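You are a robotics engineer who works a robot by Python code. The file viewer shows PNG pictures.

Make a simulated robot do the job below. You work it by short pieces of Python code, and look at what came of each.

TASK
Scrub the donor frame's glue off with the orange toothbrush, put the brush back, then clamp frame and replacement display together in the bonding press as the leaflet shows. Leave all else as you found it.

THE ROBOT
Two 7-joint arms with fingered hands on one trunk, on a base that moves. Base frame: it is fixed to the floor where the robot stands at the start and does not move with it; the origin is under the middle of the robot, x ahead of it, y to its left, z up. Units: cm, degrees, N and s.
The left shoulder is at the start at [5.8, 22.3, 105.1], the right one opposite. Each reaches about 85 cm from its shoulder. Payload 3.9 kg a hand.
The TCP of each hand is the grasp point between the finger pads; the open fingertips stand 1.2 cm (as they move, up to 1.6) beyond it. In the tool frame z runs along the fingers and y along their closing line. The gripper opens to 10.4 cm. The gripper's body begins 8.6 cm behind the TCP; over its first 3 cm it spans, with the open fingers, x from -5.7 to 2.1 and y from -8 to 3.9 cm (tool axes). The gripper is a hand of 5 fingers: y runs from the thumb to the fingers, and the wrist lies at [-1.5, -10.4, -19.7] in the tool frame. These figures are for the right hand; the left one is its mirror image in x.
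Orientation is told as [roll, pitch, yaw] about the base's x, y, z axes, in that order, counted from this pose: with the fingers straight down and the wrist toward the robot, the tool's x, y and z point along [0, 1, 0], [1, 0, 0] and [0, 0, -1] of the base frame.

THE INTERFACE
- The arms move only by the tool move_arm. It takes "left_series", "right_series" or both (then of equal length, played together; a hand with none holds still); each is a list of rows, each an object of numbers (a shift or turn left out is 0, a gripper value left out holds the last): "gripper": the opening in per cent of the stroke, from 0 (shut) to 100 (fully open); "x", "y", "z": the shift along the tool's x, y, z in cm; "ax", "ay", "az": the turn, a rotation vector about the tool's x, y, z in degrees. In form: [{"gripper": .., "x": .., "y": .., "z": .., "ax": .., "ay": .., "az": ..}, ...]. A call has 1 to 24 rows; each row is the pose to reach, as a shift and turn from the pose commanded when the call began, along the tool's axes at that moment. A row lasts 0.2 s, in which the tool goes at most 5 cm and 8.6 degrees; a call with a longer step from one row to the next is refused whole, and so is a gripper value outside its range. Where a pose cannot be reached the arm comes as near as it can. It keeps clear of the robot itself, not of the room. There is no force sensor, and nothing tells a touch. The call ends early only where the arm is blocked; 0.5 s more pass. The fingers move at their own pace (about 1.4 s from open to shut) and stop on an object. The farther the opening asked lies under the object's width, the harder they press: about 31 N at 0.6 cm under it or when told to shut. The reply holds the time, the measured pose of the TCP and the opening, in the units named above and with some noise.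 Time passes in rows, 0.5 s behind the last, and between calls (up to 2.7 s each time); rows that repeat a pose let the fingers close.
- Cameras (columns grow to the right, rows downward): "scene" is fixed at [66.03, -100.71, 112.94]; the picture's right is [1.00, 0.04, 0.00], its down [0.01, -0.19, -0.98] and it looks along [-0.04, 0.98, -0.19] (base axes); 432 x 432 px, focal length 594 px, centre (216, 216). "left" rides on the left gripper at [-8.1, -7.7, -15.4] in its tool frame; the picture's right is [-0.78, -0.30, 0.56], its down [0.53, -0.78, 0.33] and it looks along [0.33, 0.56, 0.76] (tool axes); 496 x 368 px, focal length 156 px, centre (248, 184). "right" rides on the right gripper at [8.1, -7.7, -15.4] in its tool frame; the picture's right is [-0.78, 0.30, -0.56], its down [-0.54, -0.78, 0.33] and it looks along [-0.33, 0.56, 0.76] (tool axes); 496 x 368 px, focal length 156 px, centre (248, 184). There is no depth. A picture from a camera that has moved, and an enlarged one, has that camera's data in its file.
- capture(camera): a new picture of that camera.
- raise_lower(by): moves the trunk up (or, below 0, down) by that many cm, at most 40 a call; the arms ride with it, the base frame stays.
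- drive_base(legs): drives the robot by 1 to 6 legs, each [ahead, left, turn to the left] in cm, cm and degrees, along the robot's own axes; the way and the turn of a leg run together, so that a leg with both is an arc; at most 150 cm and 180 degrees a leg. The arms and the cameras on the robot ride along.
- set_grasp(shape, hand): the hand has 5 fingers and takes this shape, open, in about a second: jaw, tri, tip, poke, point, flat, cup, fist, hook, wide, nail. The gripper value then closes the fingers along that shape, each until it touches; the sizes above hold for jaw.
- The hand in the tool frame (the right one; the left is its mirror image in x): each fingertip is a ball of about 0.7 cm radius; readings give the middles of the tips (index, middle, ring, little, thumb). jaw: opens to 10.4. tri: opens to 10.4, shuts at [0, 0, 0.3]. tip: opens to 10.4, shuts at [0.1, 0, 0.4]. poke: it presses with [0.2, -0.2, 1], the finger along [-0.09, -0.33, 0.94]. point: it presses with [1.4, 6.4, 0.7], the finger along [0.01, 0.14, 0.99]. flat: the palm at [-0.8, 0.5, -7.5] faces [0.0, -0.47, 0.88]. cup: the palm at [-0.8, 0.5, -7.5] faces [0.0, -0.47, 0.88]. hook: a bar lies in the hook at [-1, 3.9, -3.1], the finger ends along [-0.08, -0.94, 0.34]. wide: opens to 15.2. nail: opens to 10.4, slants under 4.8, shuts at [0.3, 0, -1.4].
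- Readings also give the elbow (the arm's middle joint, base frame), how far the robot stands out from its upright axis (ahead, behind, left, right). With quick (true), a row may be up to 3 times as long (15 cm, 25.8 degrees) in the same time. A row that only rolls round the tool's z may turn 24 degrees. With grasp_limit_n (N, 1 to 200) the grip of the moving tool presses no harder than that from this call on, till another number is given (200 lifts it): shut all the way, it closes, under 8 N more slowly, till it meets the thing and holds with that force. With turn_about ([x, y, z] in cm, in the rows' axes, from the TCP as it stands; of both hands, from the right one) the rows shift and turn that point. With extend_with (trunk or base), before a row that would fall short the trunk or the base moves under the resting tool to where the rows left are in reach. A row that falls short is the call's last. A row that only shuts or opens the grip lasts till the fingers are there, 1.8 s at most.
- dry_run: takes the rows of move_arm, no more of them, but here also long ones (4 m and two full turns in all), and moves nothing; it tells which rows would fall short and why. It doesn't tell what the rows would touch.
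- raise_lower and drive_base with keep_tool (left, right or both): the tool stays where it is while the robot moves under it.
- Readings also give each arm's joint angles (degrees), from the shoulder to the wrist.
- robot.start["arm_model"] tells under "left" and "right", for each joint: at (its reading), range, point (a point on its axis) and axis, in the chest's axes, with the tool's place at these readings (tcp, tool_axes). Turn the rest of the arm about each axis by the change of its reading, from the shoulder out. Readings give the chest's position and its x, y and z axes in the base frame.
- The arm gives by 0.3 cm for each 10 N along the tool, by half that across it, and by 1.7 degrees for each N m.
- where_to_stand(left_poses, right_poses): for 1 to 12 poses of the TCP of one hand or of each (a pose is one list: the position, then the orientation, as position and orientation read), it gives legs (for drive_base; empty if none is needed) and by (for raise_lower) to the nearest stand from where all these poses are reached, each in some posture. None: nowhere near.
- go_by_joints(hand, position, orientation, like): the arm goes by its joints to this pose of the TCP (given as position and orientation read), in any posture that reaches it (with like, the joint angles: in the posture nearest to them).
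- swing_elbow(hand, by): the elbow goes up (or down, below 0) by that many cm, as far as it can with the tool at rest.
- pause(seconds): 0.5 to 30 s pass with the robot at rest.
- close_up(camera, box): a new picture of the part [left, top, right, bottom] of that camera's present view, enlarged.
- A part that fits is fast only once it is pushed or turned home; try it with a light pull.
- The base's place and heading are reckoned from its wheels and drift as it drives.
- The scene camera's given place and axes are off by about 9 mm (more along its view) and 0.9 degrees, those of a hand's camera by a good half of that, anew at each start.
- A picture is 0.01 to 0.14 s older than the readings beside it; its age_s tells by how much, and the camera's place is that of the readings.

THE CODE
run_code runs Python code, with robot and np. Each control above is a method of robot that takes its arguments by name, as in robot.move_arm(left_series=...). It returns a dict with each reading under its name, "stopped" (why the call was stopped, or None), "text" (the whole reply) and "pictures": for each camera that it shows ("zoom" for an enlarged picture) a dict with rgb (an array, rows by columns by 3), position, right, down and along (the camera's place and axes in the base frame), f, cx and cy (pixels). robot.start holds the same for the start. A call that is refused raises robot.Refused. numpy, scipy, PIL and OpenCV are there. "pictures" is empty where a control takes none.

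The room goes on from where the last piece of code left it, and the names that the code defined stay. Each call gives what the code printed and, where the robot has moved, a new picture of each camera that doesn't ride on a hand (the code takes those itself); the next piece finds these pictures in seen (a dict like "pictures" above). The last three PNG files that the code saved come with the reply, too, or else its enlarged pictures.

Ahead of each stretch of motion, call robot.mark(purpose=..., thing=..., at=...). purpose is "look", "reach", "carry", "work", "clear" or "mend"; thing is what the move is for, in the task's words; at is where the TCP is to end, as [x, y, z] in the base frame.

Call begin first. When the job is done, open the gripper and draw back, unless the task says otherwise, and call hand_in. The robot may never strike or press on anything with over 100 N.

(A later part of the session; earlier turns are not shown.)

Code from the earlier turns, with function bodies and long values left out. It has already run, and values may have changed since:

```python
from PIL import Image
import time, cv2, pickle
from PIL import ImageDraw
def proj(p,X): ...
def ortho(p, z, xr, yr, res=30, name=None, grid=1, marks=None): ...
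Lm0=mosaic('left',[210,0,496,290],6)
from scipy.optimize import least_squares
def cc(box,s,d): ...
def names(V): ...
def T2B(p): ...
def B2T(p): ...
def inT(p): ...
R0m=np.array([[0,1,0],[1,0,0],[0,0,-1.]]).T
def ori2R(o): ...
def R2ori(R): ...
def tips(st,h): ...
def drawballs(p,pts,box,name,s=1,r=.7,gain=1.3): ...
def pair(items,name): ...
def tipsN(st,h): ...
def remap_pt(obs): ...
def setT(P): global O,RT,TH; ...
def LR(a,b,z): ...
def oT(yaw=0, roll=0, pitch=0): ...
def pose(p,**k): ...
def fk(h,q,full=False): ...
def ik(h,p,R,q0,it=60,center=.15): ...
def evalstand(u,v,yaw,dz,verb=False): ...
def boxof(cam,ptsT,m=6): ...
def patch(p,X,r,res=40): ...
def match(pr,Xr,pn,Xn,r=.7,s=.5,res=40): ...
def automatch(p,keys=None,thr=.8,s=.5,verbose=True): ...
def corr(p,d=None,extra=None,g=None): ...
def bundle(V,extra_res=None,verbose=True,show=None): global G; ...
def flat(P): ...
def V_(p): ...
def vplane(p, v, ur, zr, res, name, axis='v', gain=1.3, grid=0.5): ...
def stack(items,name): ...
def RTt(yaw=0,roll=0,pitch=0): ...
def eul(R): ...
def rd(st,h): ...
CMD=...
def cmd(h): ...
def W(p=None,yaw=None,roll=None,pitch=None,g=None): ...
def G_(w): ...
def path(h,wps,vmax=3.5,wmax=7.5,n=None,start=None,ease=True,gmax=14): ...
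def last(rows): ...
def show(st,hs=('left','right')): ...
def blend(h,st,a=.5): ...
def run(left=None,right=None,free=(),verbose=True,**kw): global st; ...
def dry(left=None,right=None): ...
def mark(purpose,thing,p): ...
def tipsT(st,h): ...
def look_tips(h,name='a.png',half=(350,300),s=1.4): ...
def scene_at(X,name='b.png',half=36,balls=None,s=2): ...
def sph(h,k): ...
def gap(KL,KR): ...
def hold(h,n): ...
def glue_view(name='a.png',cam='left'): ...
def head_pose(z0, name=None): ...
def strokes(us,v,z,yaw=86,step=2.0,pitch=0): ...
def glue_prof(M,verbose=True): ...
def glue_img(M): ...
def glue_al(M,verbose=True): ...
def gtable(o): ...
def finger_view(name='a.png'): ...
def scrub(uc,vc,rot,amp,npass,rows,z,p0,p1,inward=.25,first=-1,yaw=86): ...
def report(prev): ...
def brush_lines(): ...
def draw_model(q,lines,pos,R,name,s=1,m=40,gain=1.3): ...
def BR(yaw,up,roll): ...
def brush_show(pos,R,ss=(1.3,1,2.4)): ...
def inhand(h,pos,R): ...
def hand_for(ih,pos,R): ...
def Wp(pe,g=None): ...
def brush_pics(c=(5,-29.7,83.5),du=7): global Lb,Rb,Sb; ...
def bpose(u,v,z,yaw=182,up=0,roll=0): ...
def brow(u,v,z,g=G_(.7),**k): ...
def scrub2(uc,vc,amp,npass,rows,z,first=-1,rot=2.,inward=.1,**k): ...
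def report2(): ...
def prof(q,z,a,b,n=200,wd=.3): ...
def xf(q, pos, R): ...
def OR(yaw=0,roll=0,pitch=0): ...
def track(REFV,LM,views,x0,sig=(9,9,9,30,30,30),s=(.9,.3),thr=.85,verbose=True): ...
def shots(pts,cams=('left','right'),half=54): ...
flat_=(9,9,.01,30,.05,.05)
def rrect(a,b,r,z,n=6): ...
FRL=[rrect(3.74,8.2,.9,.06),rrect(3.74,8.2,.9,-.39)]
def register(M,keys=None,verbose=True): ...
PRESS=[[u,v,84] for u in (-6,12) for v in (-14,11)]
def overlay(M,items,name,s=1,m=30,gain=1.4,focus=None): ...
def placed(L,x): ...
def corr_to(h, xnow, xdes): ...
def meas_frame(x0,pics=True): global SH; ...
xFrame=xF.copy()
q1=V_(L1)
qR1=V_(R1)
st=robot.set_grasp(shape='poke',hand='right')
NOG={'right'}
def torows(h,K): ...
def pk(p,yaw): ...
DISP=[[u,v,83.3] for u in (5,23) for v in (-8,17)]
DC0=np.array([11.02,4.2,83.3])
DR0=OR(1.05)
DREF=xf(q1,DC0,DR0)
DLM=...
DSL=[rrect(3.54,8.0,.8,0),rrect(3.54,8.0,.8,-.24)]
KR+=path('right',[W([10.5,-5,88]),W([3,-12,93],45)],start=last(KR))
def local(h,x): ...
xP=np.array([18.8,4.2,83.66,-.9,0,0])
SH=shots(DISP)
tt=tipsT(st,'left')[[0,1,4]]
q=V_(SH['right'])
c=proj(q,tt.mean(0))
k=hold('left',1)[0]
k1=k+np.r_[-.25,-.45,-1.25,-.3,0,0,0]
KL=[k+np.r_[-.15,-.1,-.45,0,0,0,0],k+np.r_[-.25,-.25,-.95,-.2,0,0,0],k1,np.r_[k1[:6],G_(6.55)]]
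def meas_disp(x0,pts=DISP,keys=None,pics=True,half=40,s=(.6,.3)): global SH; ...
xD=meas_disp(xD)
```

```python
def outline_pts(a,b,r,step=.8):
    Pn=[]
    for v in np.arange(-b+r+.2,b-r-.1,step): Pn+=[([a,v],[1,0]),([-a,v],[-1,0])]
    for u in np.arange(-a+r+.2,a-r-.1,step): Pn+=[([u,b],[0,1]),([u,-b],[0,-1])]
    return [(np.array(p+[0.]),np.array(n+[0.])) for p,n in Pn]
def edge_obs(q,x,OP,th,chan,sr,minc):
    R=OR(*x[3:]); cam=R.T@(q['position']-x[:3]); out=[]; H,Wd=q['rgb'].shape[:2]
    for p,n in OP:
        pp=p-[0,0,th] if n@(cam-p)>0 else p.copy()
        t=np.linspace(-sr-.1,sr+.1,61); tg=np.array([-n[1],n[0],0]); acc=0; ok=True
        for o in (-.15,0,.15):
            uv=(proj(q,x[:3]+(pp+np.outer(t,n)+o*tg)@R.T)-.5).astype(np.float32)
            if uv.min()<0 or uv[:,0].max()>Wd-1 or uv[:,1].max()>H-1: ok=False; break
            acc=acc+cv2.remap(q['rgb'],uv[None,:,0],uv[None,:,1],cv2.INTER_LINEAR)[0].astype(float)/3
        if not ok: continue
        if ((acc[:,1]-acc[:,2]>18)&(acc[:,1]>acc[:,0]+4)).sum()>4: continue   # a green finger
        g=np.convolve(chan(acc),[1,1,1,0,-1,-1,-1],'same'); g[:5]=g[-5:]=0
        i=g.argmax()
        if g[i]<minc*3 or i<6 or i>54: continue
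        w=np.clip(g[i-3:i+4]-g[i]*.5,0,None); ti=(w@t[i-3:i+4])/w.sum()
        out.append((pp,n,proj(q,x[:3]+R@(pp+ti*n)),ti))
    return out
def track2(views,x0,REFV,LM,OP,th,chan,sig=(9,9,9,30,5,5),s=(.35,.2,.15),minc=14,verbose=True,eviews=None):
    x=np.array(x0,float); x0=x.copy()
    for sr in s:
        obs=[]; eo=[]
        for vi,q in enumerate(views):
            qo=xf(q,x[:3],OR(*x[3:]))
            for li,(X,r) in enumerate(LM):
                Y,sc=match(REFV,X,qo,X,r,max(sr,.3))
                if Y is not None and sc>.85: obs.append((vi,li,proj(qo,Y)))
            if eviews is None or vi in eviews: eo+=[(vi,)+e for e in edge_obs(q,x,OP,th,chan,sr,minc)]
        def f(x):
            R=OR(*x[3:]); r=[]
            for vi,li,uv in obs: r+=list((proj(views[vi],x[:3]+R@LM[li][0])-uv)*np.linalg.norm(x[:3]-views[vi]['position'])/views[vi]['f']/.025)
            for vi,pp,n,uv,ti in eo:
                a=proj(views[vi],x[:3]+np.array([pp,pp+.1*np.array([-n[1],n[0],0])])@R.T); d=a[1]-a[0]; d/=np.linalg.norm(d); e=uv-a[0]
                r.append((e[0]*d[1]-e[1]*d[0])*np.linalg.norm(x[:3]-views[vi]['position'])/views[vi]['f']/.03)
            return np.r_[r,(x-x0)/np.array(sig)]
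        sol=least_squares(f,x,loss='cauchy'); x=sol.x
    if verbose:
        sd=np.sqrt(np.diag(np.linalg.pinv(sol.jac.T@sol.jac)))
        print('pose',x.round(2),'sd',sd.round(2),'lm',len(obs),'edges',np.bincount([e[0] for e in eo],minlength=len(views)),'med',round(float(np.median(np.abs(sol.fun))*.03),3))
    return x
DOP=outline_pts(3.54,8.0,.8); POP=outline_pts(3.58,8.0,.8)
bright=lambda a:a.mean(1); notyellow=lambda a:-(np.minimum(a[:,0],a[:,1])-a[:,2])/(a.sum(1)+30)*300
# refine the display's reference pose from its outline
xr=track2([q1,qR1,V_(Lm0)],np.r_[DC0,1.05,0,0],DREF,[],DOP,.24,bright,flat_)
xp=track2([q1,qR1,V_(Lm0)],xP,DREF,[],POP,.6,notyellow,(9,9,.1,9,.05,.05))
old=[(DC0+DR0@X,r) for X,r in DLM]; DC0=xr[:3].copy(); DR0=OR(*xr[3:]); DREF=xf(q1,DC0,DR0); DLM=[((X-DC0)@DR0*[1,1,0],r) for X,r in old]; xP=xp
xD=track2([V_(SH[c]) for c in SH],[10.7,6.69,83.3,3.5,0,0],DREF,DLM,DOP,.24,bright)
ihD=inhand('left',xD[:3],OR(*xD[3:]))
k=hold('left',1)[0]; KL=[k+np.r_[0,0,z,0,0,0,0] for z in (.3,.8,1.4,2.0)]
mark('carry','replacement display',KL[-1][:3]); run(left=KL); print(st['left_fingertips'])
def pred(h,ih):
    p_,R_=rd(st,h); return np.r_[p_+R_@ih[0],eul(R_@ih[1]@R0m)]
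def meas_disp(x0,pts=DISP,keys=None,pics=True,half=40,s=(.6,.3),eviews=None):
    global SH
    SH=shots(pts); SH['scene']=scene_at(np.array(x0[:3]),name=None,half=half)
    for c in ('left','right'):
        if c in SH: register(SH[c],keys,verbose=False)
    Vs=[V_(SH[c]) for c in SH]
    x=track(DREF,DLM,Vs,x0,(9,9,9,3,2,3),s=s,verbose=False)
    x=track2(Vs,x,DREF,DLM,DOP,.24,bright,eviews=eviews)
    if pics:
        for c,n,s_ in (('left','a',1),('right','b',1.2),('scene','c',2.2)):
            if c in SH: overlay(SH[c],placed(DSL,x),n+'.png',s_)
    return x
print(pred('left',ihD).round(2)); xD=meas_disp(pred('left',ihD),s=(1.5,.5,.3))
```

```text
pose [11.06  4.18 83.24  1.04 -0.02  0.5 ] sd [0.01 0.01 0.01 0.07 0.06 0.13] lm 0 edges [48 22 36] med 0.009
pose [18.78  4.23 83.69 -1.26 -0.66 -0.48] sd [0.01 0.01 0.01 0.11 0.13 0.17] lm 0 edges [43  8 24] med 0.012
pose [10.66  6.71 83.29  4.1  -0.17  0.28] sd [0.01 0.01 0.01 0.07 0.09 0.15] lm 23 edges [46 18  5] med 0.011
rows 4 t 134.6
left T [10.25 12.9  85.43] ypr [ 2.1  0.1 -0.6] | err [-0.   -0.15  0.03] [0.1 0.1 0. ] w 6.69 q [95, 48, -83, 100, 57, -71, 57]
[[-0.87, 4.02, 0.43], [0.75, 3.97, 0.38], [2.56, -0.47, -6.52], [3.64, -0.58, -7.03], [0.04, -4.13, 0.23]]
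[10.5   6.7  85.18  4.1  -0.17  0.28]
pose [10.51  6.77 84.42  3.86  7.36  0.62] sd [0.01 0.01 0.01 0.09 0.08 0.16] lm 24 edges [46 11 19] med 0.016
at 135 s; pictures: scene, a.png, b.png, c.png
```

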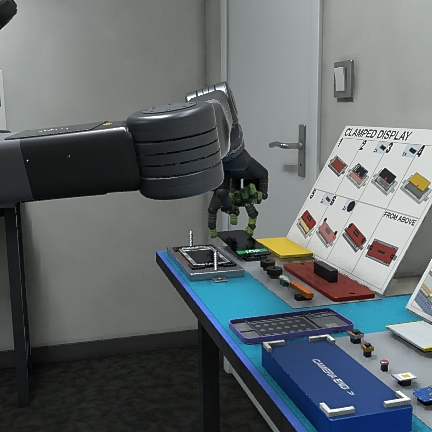

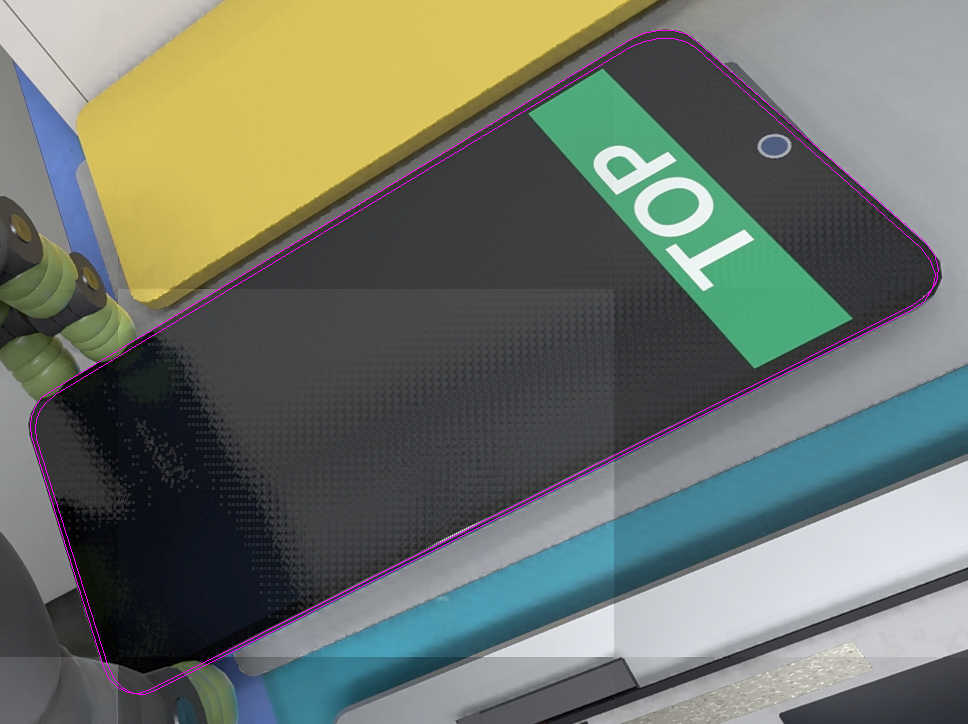

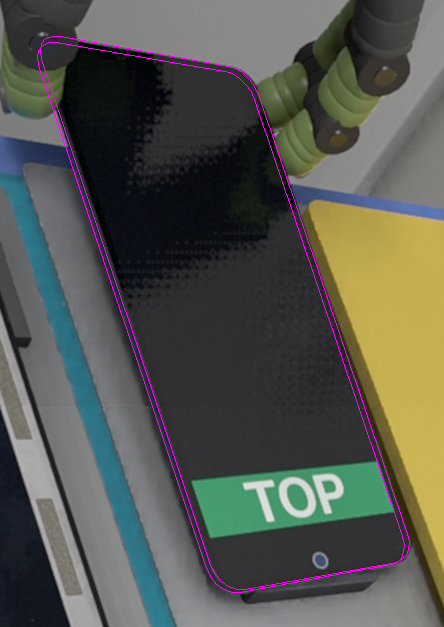

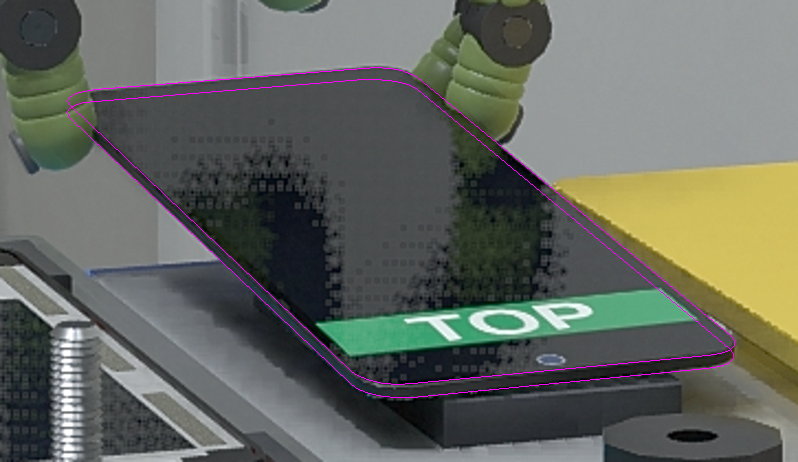

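```python
import inspect
print(st['text'][:1500]); print(CMD, NOG)
xD2=meas_disp(xD)
print(xD.round(2))
print(tipsT(st,'left').round(2))
```

```text
time_s: 134.6
left_position: [64.03, 30.36, 85.43]
left_orientation: [0.1, -0.6, 20.3]
left_width: 6.69
left_shape: tri
left_fingertips: [[-0.87, 4.02, 0.43], [0.75, 3.97, 0.38], [2.56, -0.47, -6.52], [3.64, -0.58, -7.03], [0.04, -4.13, 0.23]]
left_joint angles: [95.2, 48.5, -83.4, 99.9, 56.7, -71.4, 56.7]
left_elbow: [26.88, 42.29, 103.54]
right_position: [64.97, 4.67, 93.07]
right_orientation: [0.3, 0.0, 63.2]
right_width: 0.0
right_shape: poke
right_fingertips: [[0.19, -0.01, 0.31], [-0.9, -0.3, -4.7], [-2.46, -0.65, -5.49], [-3.71, -0.85, -6.24], [0.59, -0.28, -4.14]]
right_joint angles: [106.0, 32.9, -84.0, 102.0, 80.6, -64.6, 28.4]
right_elbow: [58.54, -35.52, 108.36]
left joints allow a turn about the tool's z of: [130.0, -140.0]
trunk travel left (down, up): [-17.5, 21.6]
robot x, y, heading: [14.0, -10.15, 18.7]
stands out: [67.3, 42.3, 52.6, 44.9]
chest position: [15.98, -9.35, 105.63]
chest axes: [[0.9326, 0.3182, -0.1701], [-0.323, 0.9464, -0.0006], [0.1608, 0.0555, 0.9854]]
{'left': [array([63.98627153, 30.50815567, 85.4       ]), array([[-0.34537015,  0.93841383,  0.00994765],
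       [ 0.93846648,  0.34535484,  0.00327149],
       [-0.00036546,  0.0104654 , -0.99994517]]), 62.980769230769226], 'right': [array([64.97250613,  4.60850066, 92.955     ]), array([[-0.89260048,  0.45084246, -0.0023368 ],
       [ 0.45084092,  0.89260354,  0.00118035],
       [ 0.00261799,  0.00000005, -0.99999657]]), 0.0]} {'right'}
pose [10.51  6.77 84.43  3.86  7.34  0.59] sd [0.01 0.01 0.01 0.09 0.08 0.17] lm 24 edges [46 10 21] med 0.017
[10.51  6.77 84.42  3.86  7.36  0.62]
[[14.3  12.17 85.04]
 [14.19 13.79 85.09]
 [ 9.61 15.42 91.95]
 [ 9.46 16.5  92.46]
 [ 6.12 12.79 85.16]]
at 135 s; pictures: a.png, b.png, c.png
```

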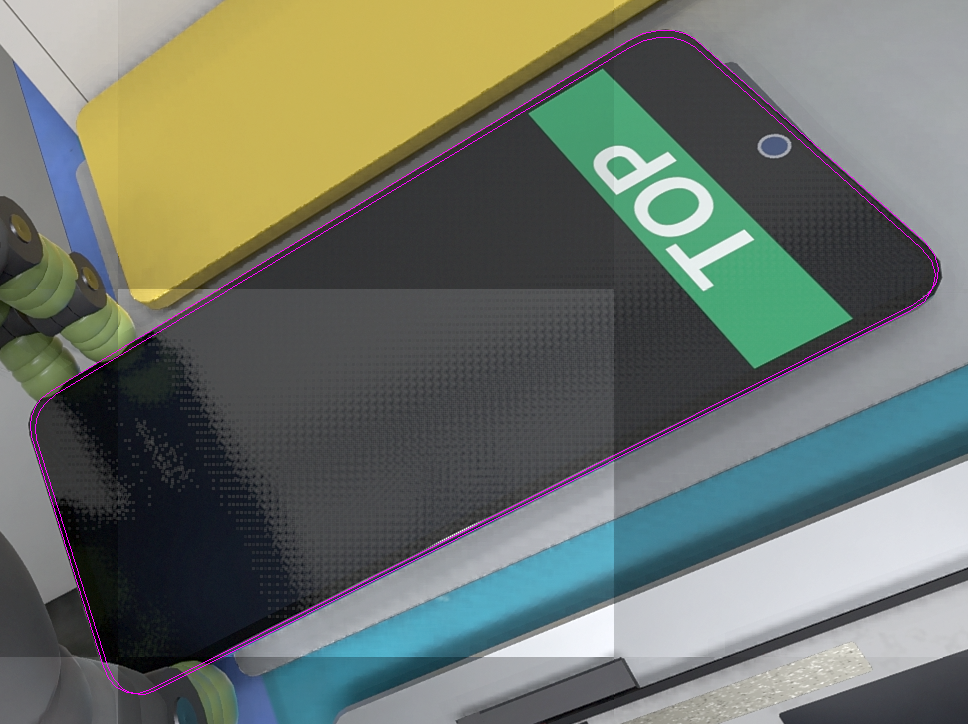

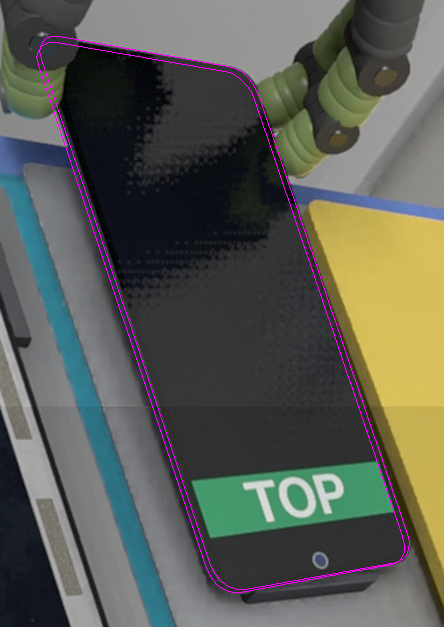

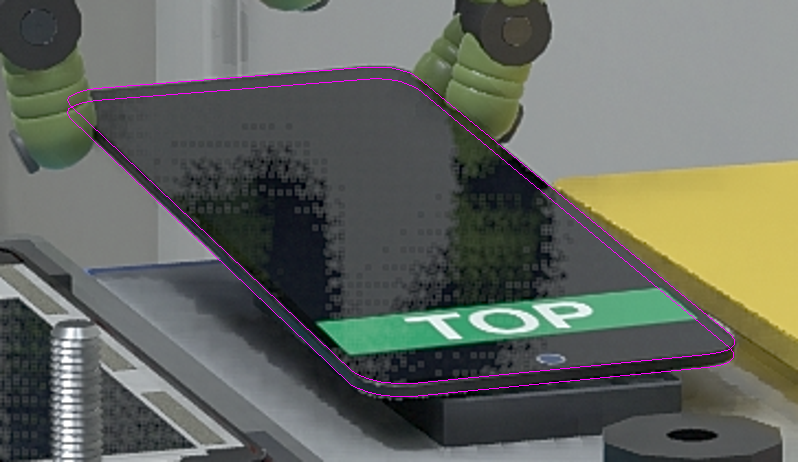

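```python
xD=xD2
R=OR(*xD[3:]); E=xD[:3]+R@np.array([0,-8,0]); print(E)
M=scene_at(E+[0,0,-.3],name=None,half=36)
q=V_(M); c=proj(q,E+[0,0,-.3])
I=Image.fromarray(np.clip(255*(q['rgb']/255.)**(1/2.2),0,255).astype(np.uint8)).crop([int(c[0]-160),int(c[1]-60),int(c[0]+160),int(c[1]+60)]).resize((1280,480),Image.BICUBIC); I.save('a.png')
Mr=SH['right']; q=V_(Mr); c=proj(q,E+[0,0,-.3])
I=Image.fromarray(np.clip(255*(q['rgb']/255.)**(1/2.2),0,255).astype(np.uint8)).crop([int(c[0]-120),int(c[1]-70),int(c[0]+120),int(c[1]+70)]).resize((1200,700),Image.BICUBIC); I.save('b.png')
Mr=SH['left']; q=V_(Mr); c=proj(q,E+[0,0,-.3])
I=Image.fromarray(np.clip(255*(q['rgb']/255.)**(1/2.2),0,255).astype(np.uint8)).crop([int(c[0]-170),int(c[1]-150),int(c[0]+170),int(c[1]+150)]).resize((1020,900),Image.BICUBIC); I.save('c.png')
for c in SH: print(c,V_(SH[c])['position'].round(2))
```

```text
[11.03960156 -1.14911292 83.40167669]
left [  2.64   3.95 101.7 ]
right [ -7.82 -11.56 107.65]
scene [ -28.49 -111.7   112.61]
at 135 s; pictures: a.png, b.png, c.png
```

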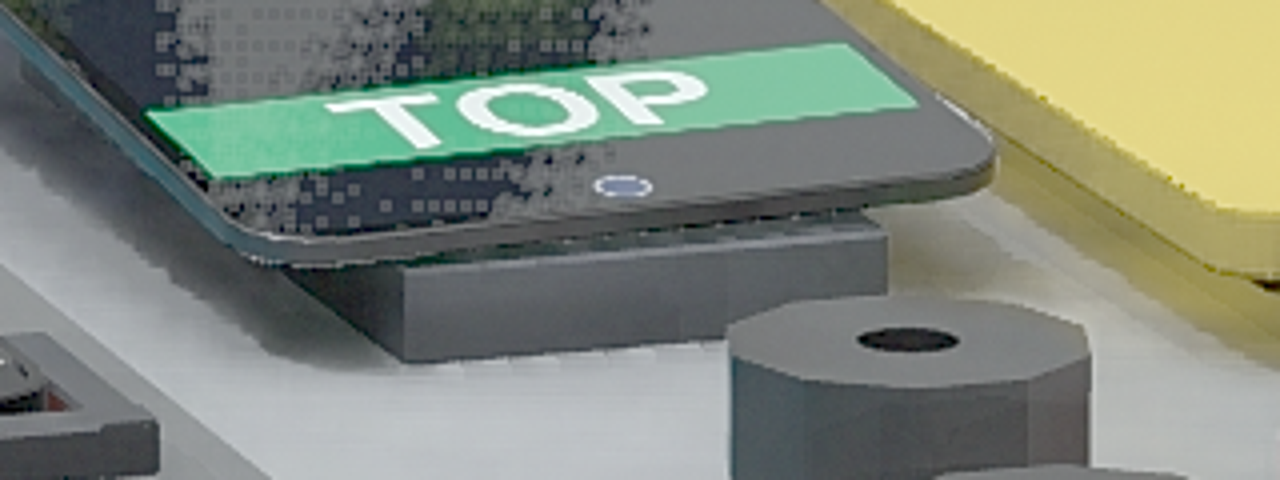

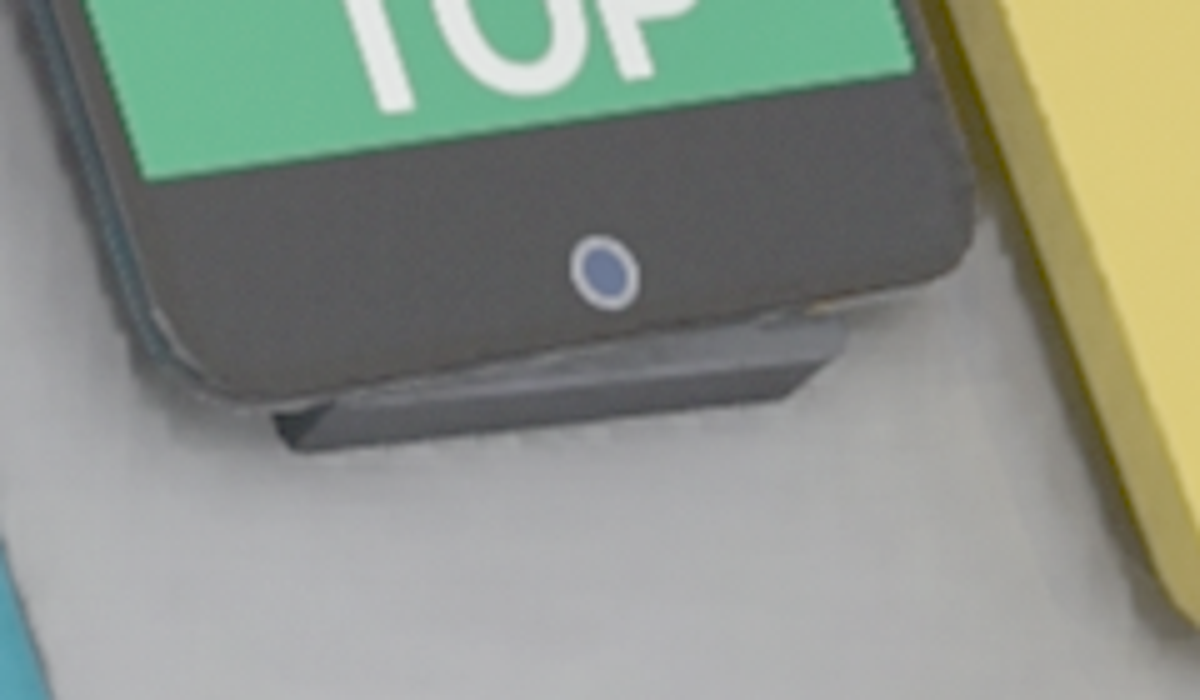

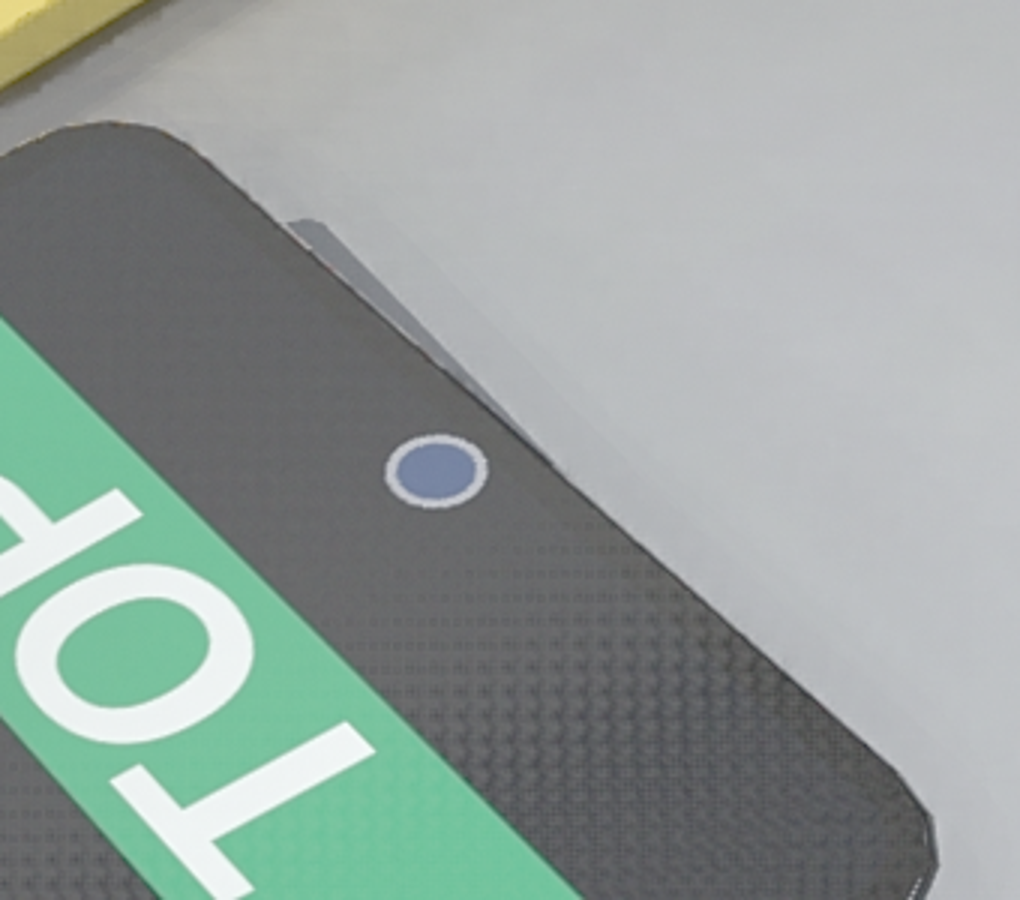

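```python
ihD=inhand('left',xD[:3],OR(*xD[3:]))
XS=[(10.0,5.6,85.7,3,4.5,.4),(6.2,1.2,86.1,1,3,.2),(1.4,.1,85.7,0,2.7,0),(.08,.05,85.25,0,2.7,0)]
wps=[Wp(hand_for(ihD,x[:3],OR(*x[3:]))) for x in XS]
for w in wps: print(w['p'].round(2),round(w['yaw'],1),round(w['roll'],1),round(w['pitch'],1))
KL=path('left',wps,vmax=1.6,wmax=3)
print(len(KL),gap(KL,hold('right',1)))
dry(KL)
for k in KL:
    Rh=RTt(*k[3:6]); c=k[:3]+Rh@ihD[0]; Rd=Rh@ihD[1]
    cs=np.array([c+Rd@np.array([a,b,-.24]) for a in (-3.54,3.54) for b in (-8,8)])
    print(c.round(2),cs[0].round(2),cs[1].round(2))
```

```text
[ 9.82 11.77 86.4 ] 1.3 -2.7 -0.7
[ 6.24  7.39 86.63] -0.7 -4.3 -0.6
[ 1.54  6.29 86.2 ] -1.7 -4.6 -0.7
[ 0.22  6.24 85.75] -1.7 -4.6 -0.7
11 [9.5 9.2 8.5 7.9 7.5 7.5 8.  7.4 7.1 7.  7.1]
every row is in reach
left fingertips at the last pose, as now bent (base frame): [[60.7, 21.1, 85.5], [60.3, 22.8, 85.3], [55.2, 23.6, 92.0], [54.7, 24.8, 92.4], [52.6, 19.7, 85.4]]
[10.42  6.6  84.83] [ 7.37 -1.53 83.72] [ 6.4  14.34 85.49]
[ 9.92  5.45 85.73] [ 6.79 -2.68 84.89] [ 5.98 13.25 86.12]
[ 9.18  4.2  85.9 ] [ 5.97 -3.91 85.14] [ 5.32 12.04 86.2 ]
[ 8.32  3.03 86.  ] [ 5.04 -5.06 85.29] [ 4.52 10.91 86.25]
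[ 7.32  1.96 86.07] [ 3.97 -6.09 85.39] [ 3.58  9.88 86.28]
[ 6.11  1.16 86.1 ] [ 2.7  -6.87 85.45] [ 2.43  9.1  86.29]
[ 4.72  0.69 86.06] [ 1.26 -7.32 85.43] [ 1.1   8.66 86.22]
[ 3.31  0.36 85.95] [-0.2  -7.63 85.33] [-0.26  8.35 86.1 ]
[ 1.89  0.14 85.78] [-1.65 -7.84 85.16] [-1.65  8.14 85.92]
[ 0.52  0.06 85.44] [-3.02 -7.92 84.82] [-3.02  8.06 85.57]
[ 0.08  0.05 85.25] [-3.46 -7.93 84.63] [-3.46  8.05 85.39]
at 135 s; pictures: scene
```

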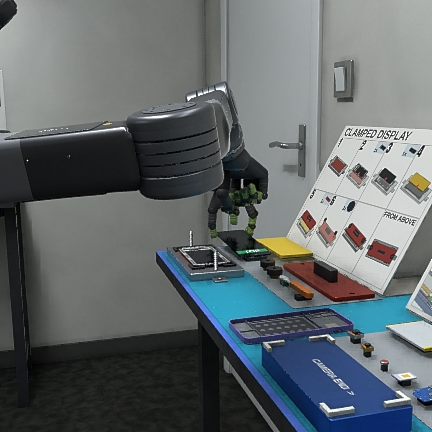

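```python
mark('carry','replacement display',wps[-1]['p'])
run(left=KL)
xp=pred('left',ihD); print('pred',xp.round(2))
xD=meas_disp(xp,pts=PRESS)
print(local('left',xD))
```

```text
rows 11 t 137.3
left T [ 0.23  6.08 85.73] ypr [-1.5 -4.5 -0.9] | err [ 0.   -0.16 -0.02] [ 0.2  0.1 -0.2] w 6.67 q [94, 51, -83, 122, 54, -77, 73]
pred [ 0.1  -0.11 85.22  0.17  2.75 -0.16]
pose [ 0.32 -0.1  85.03  0.66  4.74 -1.54] sd [0.01 0.01 0.01 0.06 0.1  0.17] lm 20 edges [46 38 24] med 0.013
[[ 4.08  5.17 -0.09]
 [ 3.87  6.96 -0.43]
 [-4.13  6.38 -0.02]]
at 137 s; pictures: scene, a.png, b.png, c.png
```

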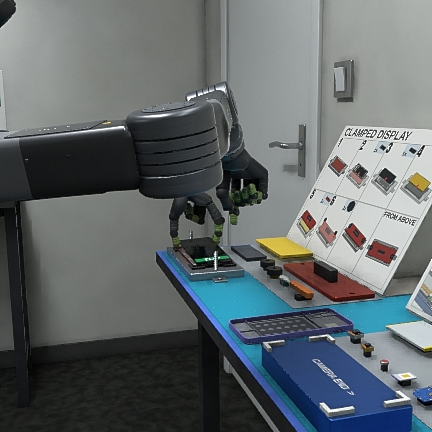

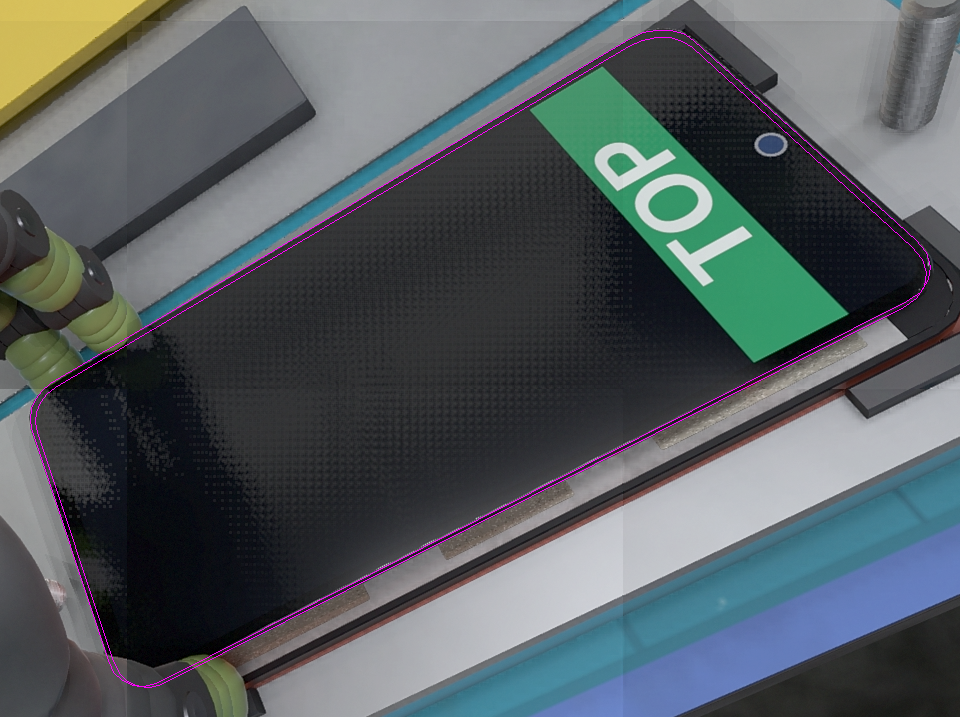

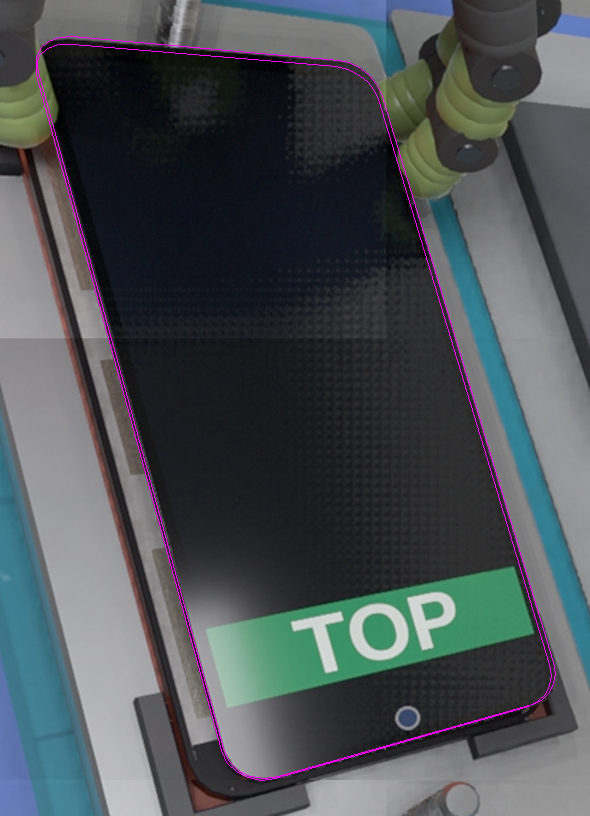

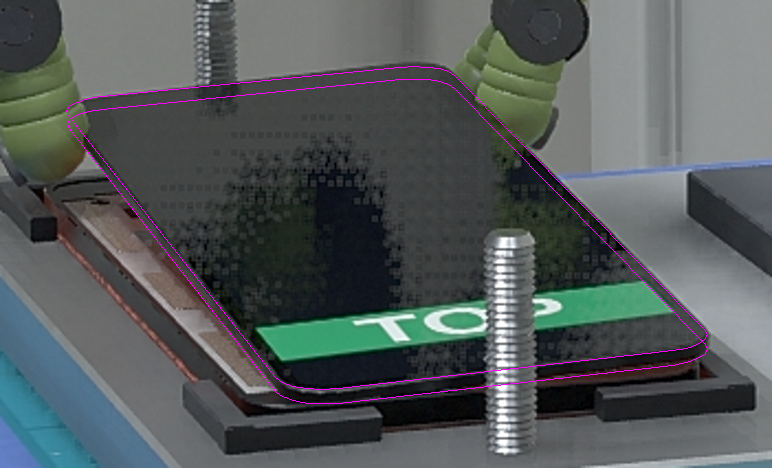

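```python
ihD=inhand('left',xD[:3],OR(*xD[3:]))
w1=Wp(corr_to('left',xD,np.array([.06,-.04,85.03,0,4.2,0]))); w2=Wp(corr_to('left',xD,np.array([.06,-.04,84.66,0,4.2,0])))
print(w1,w2)
KL=path('left',[w1,w2],vmax=.3,wmax=1.2)
mark('carry','replacement display',w2['p'])
run(left=KL)
xp=pred('left',ihD); print('pred',xp.round(2))
xD=meas_disp(xp,pts=PRESS)
print(local('left',xD)); print(tipsT(st,'left').round(2))
def corners(x,th=.24,a=3.54,b=8.0):
    return np.array([x[:3]+OR(*x[3:])@np.array([i*a,j*b,-th]) for j in (-1,1) for i in (-1,1)]).round(2)
print(corners(xD))
```

```text
{'p': array([ 0.05809964,  6.31230471, 85.69018113]), 'yaw': np.float64(-2.347592751151787), 'roll': np.float64(-5.110110088872156), 'pitch': np.float64(0.9489103582837168), 'g': None} {'p': array([ 0.05809964,  6.31230471, 85.32018113]), 'yaw': np.float64(-2.347592751151787), 'roll': np.float64(-5.110110088872156), 'pitch': np.float64(0.9489103582837168), 'g': None}
rows 5 t 138.8
left T [ 0.05  6.25 85.31] ypr [-2.3 -5.   1. ] | err [-0.01 -0.06 -0.01] [0.  0.1 0.1] w 6.63 q [94, 52, -83, 122, 56, -76, 71]
pred [ 0.03  0.06 84.66 -0.14  4.29  0.21]
pose [-0.06  0.01 84.8  -0.3   3.45 -0.17] sd [0.01 0.01 0.01 0.07 0.09 0.15] lm 23 edges [44 36 22] med 0.014
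[[ 4.11  5.15 -0.13]
 [ 4.11  6.98 -0.46]
 [-4.06  6.41 -0.04]]
[[ 4.08  5.14 84.98]
 [ 4.09  6.98 84.76]
 [-0.31  9.27 91.51]
 [-0.28 10.55 91.87]
 [-4.08  6.43 85.14]]
[[-3.64 -7.94 84.07]
 [ 3.44 -7.98 84.09]
 [-3.55  8.03 85.03]
 [ 3.53  7.99 85.05]]
at 139 s; pictures: scene, a.png, b.png, c.png
```

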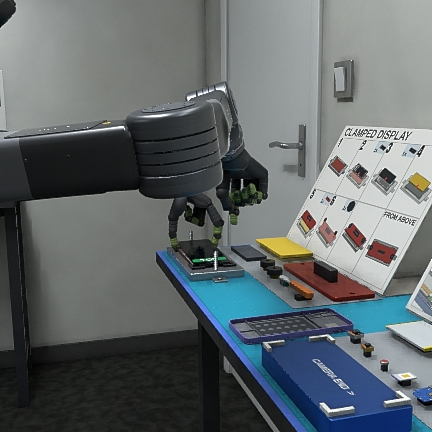

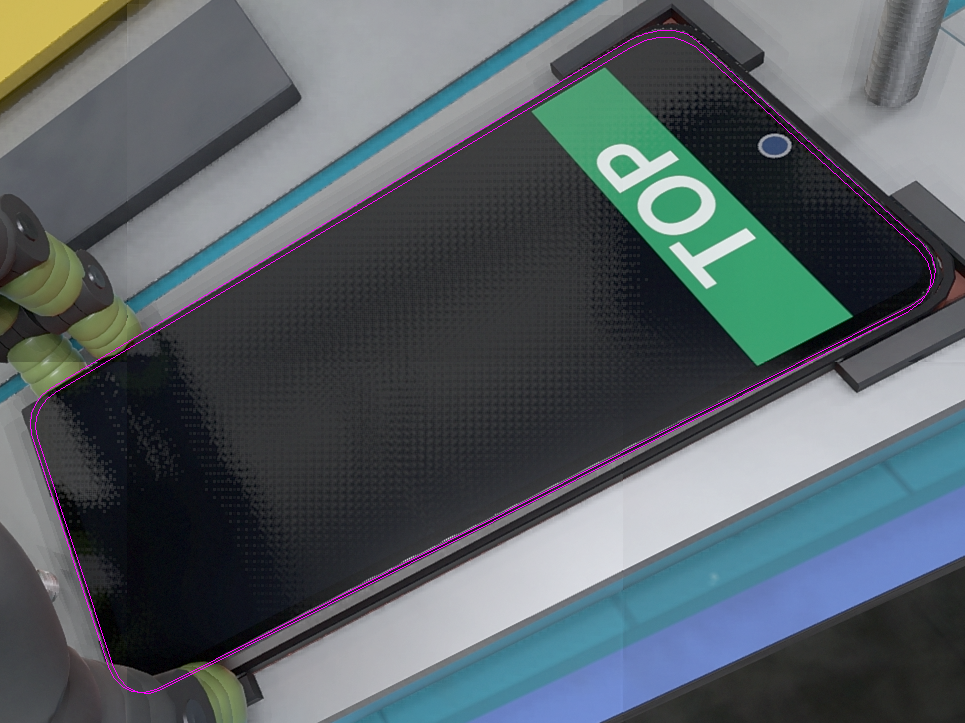

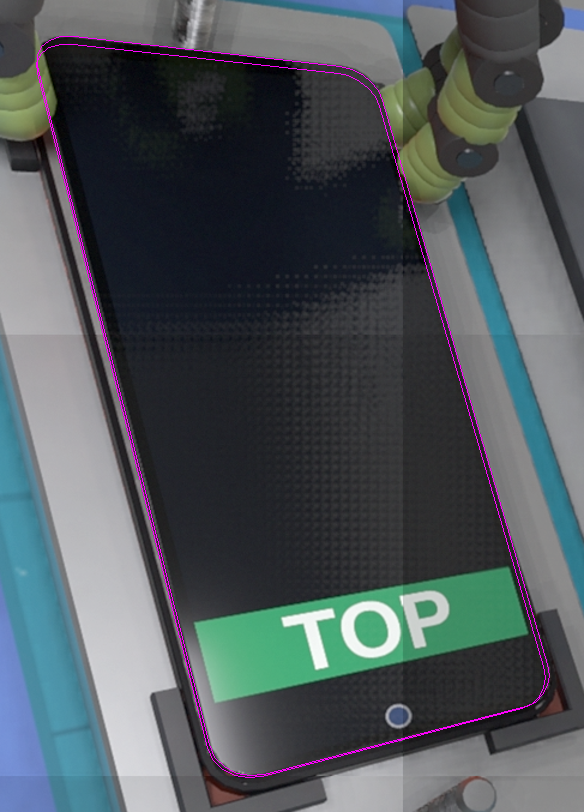

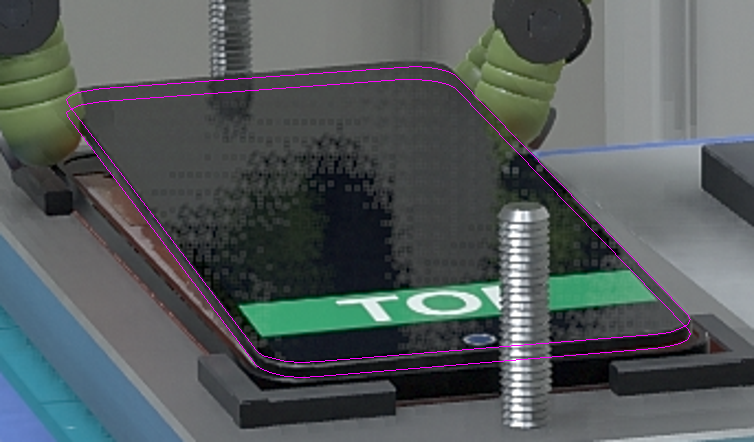

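```python
def crop_at(M,X,half,s,gain=2.0,items=None):
    q=V_(M); c=proj(q,np.array(X,float)); box=[int(c[0]-half[0]),int(c[1]-half[1]),int(c[0]+half[0]),int(c[1]+half[1])]
    I=Image.fromarray(np.clip(255*(q['rgb']/255.)**(1/gain),0,255).astype(np.uint8)).crop(box); I=I.resize((int(I.width*s),int(I.height*s)),Image.BICUBIC)
    d=ImageDraw.Draw(I)
    for l,cc in (items or []): d.line([tuple(x) for x in (proj(q,l)-box[:2])*s],fill=cc)
    return I
FI=[(l,(0,255,255)) for l,c in placed(FRL,np.array(xFrame))]
crop_at(SH['left'],[0,-7.5,84.1],(220,200),2.4).save('a.png')
crop_at(SH['right'],[0,-7.5,84.1],(190,100),3.2).save('b.png')
crop_at(SH['scene'],[0,-7.5,84.1],(140,45),4.5).save('c.png')
print(len(FRL),[ (l.min(0).round(2),l.max(0).round(2)) for l in FRL])
```

```text
2 [(array([-3.74, -8.2 ,  0.06]), array([3.74, 8.2 , 0.06])), (array([-3.74, -8.2 , -0.39]), array([ 3.74,  8.2 , -0.39]))]
at 139 s; pictures: a.png, b.png, c.png
```

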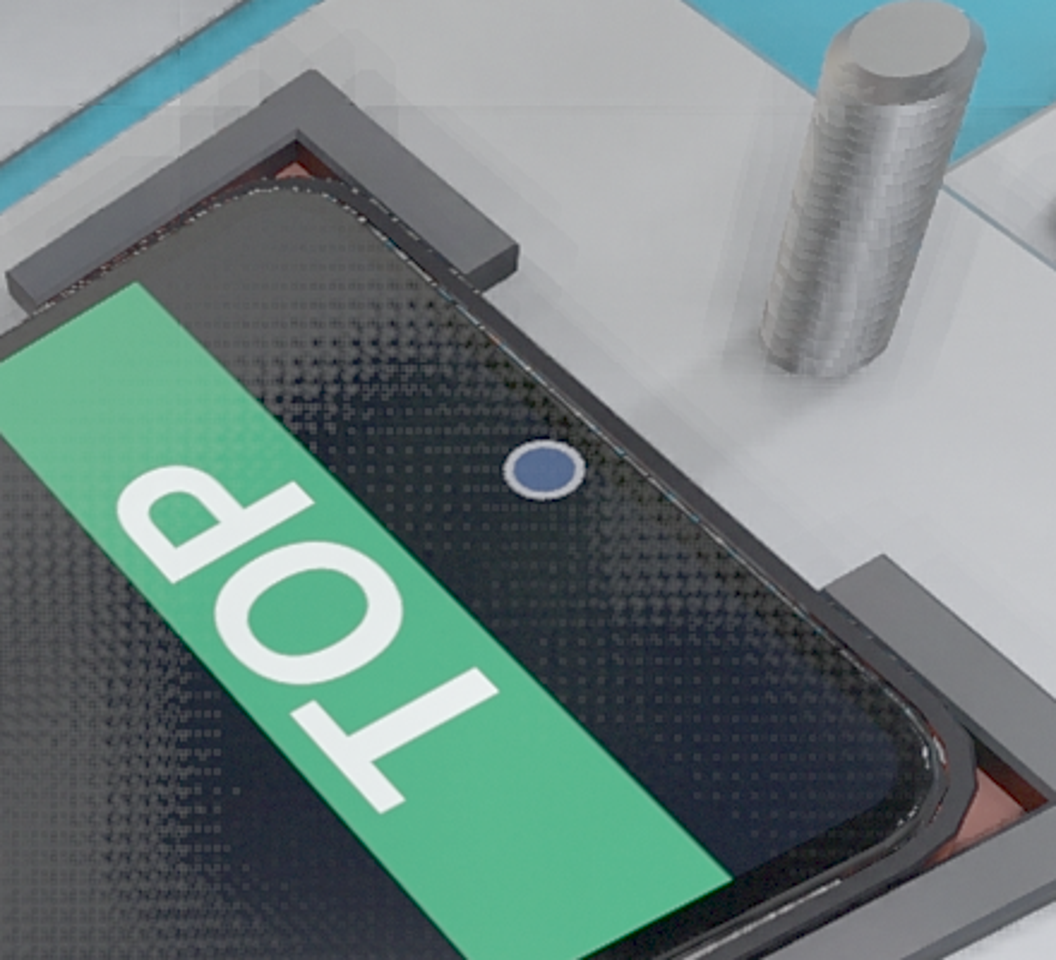

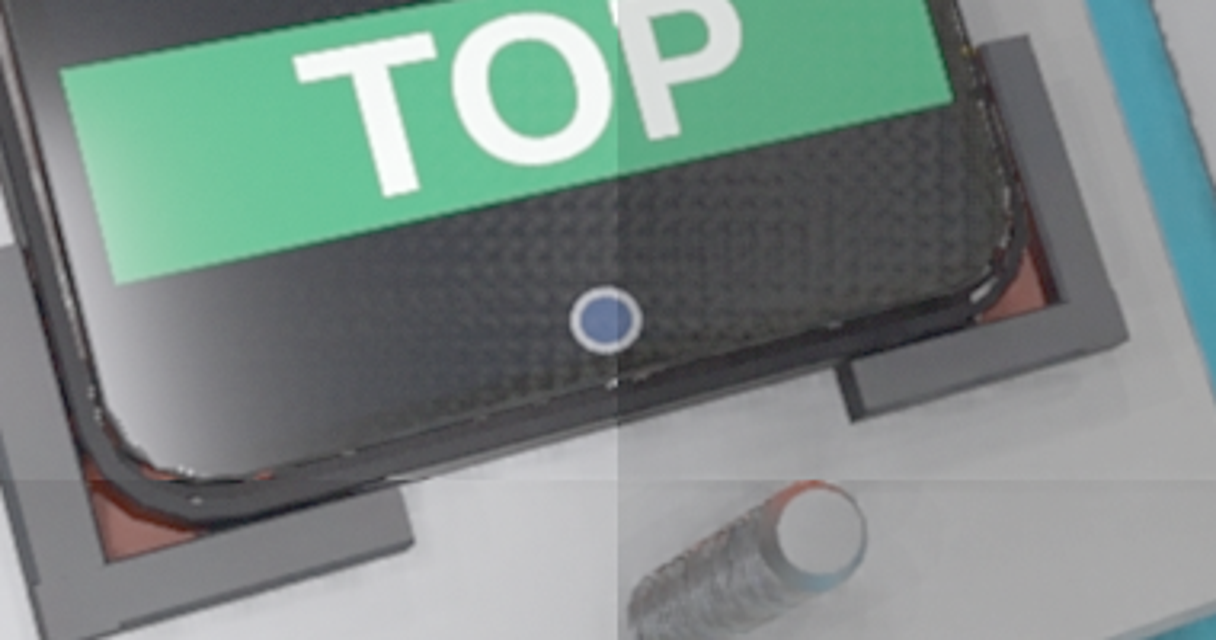

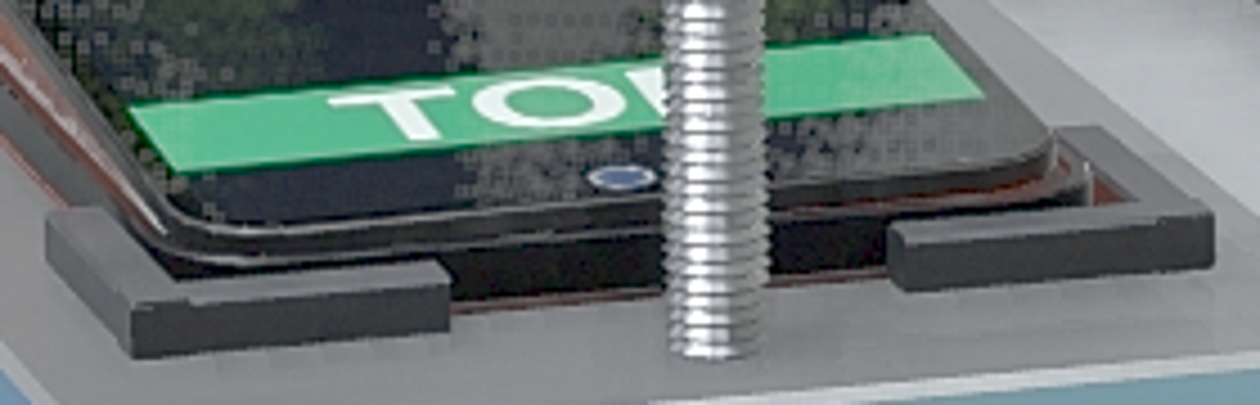

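```python
ihD=inhand('left',xD[:3],OR(*xD[3:]))
w1=Wp(corr_to('left',xD,np.array([.07,-.01,84.72,0,4.2,-.1])))
print(w1)
KL=path('left',[w1],vmax=.3,wmax=1.2,n=3)
run(left=KL)
xp=pred('left',ihD); print('pred',xp.round(2))
xD=meas_disp(xp,pts=PRESS,pics=False)
print(local('left',xD)); print(tipsT(st,'left').round(2)); print(corners(xD))
crop_at(SH['left'],[0,-7.5,84.1],(220,200),2.4).save('a.png')
crop_at(SH['right'],[0,-7.5,84.1],(190,100),3.2).save('b.png')
crop_at(SH['scene'],[0,-7.5,84.1],(140,45),4.5).save('c.png')
```

```text
{'p': array([ 0.1507374 ,  6.28762883, 85.32480152]), 'yaw': np.float64(-2.032204696473576), 'roll': np.float64(-4.365150266938869), 'pitch': np.float64(0.9706169480828417), 'g': None}
rows 3 t 139.9
left T [ 0.24  6.15 85.3 ] ypr [-2.4 -4.6  0.8] | err [ 0.09 -0.13 -0.02] [-0.4 -0.2 -0.2] w 6.62 q [94, 51, -83, 122, 56, -76, 71]
pred [ 0.13 -0.08 84.74 -0.41  3.84 -0.39]
pose [-0.02 -0.14 84.86 -0.48  3.73 -0.04] sd [0.01 0.01 0.01 0.07 0.11 0.18] lm 23 edges [43 37 23] med 0.012
[[ 4.25  5.21 -0.21]
 [ 4.16  6.96 -0.49]
 [-3.92  6.45 -0.16]]
[[ 4.27  5.04 84.98]
 [ 4.19  6.81 84.82]
 [-0.14  9.19 91.39]
 [-0.3  10.37 91.77]
 [-3.89  6.35 85.11]]
[[-3.63 -8.07 84.1 ]
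 [ 3.45 -8.13 84.1 ]
 [-3.49  7.89 85.14]
 [ 3.59  7.83 85.14]]
at 140 s; pictures: scene, a.png, b.png, c.png
```

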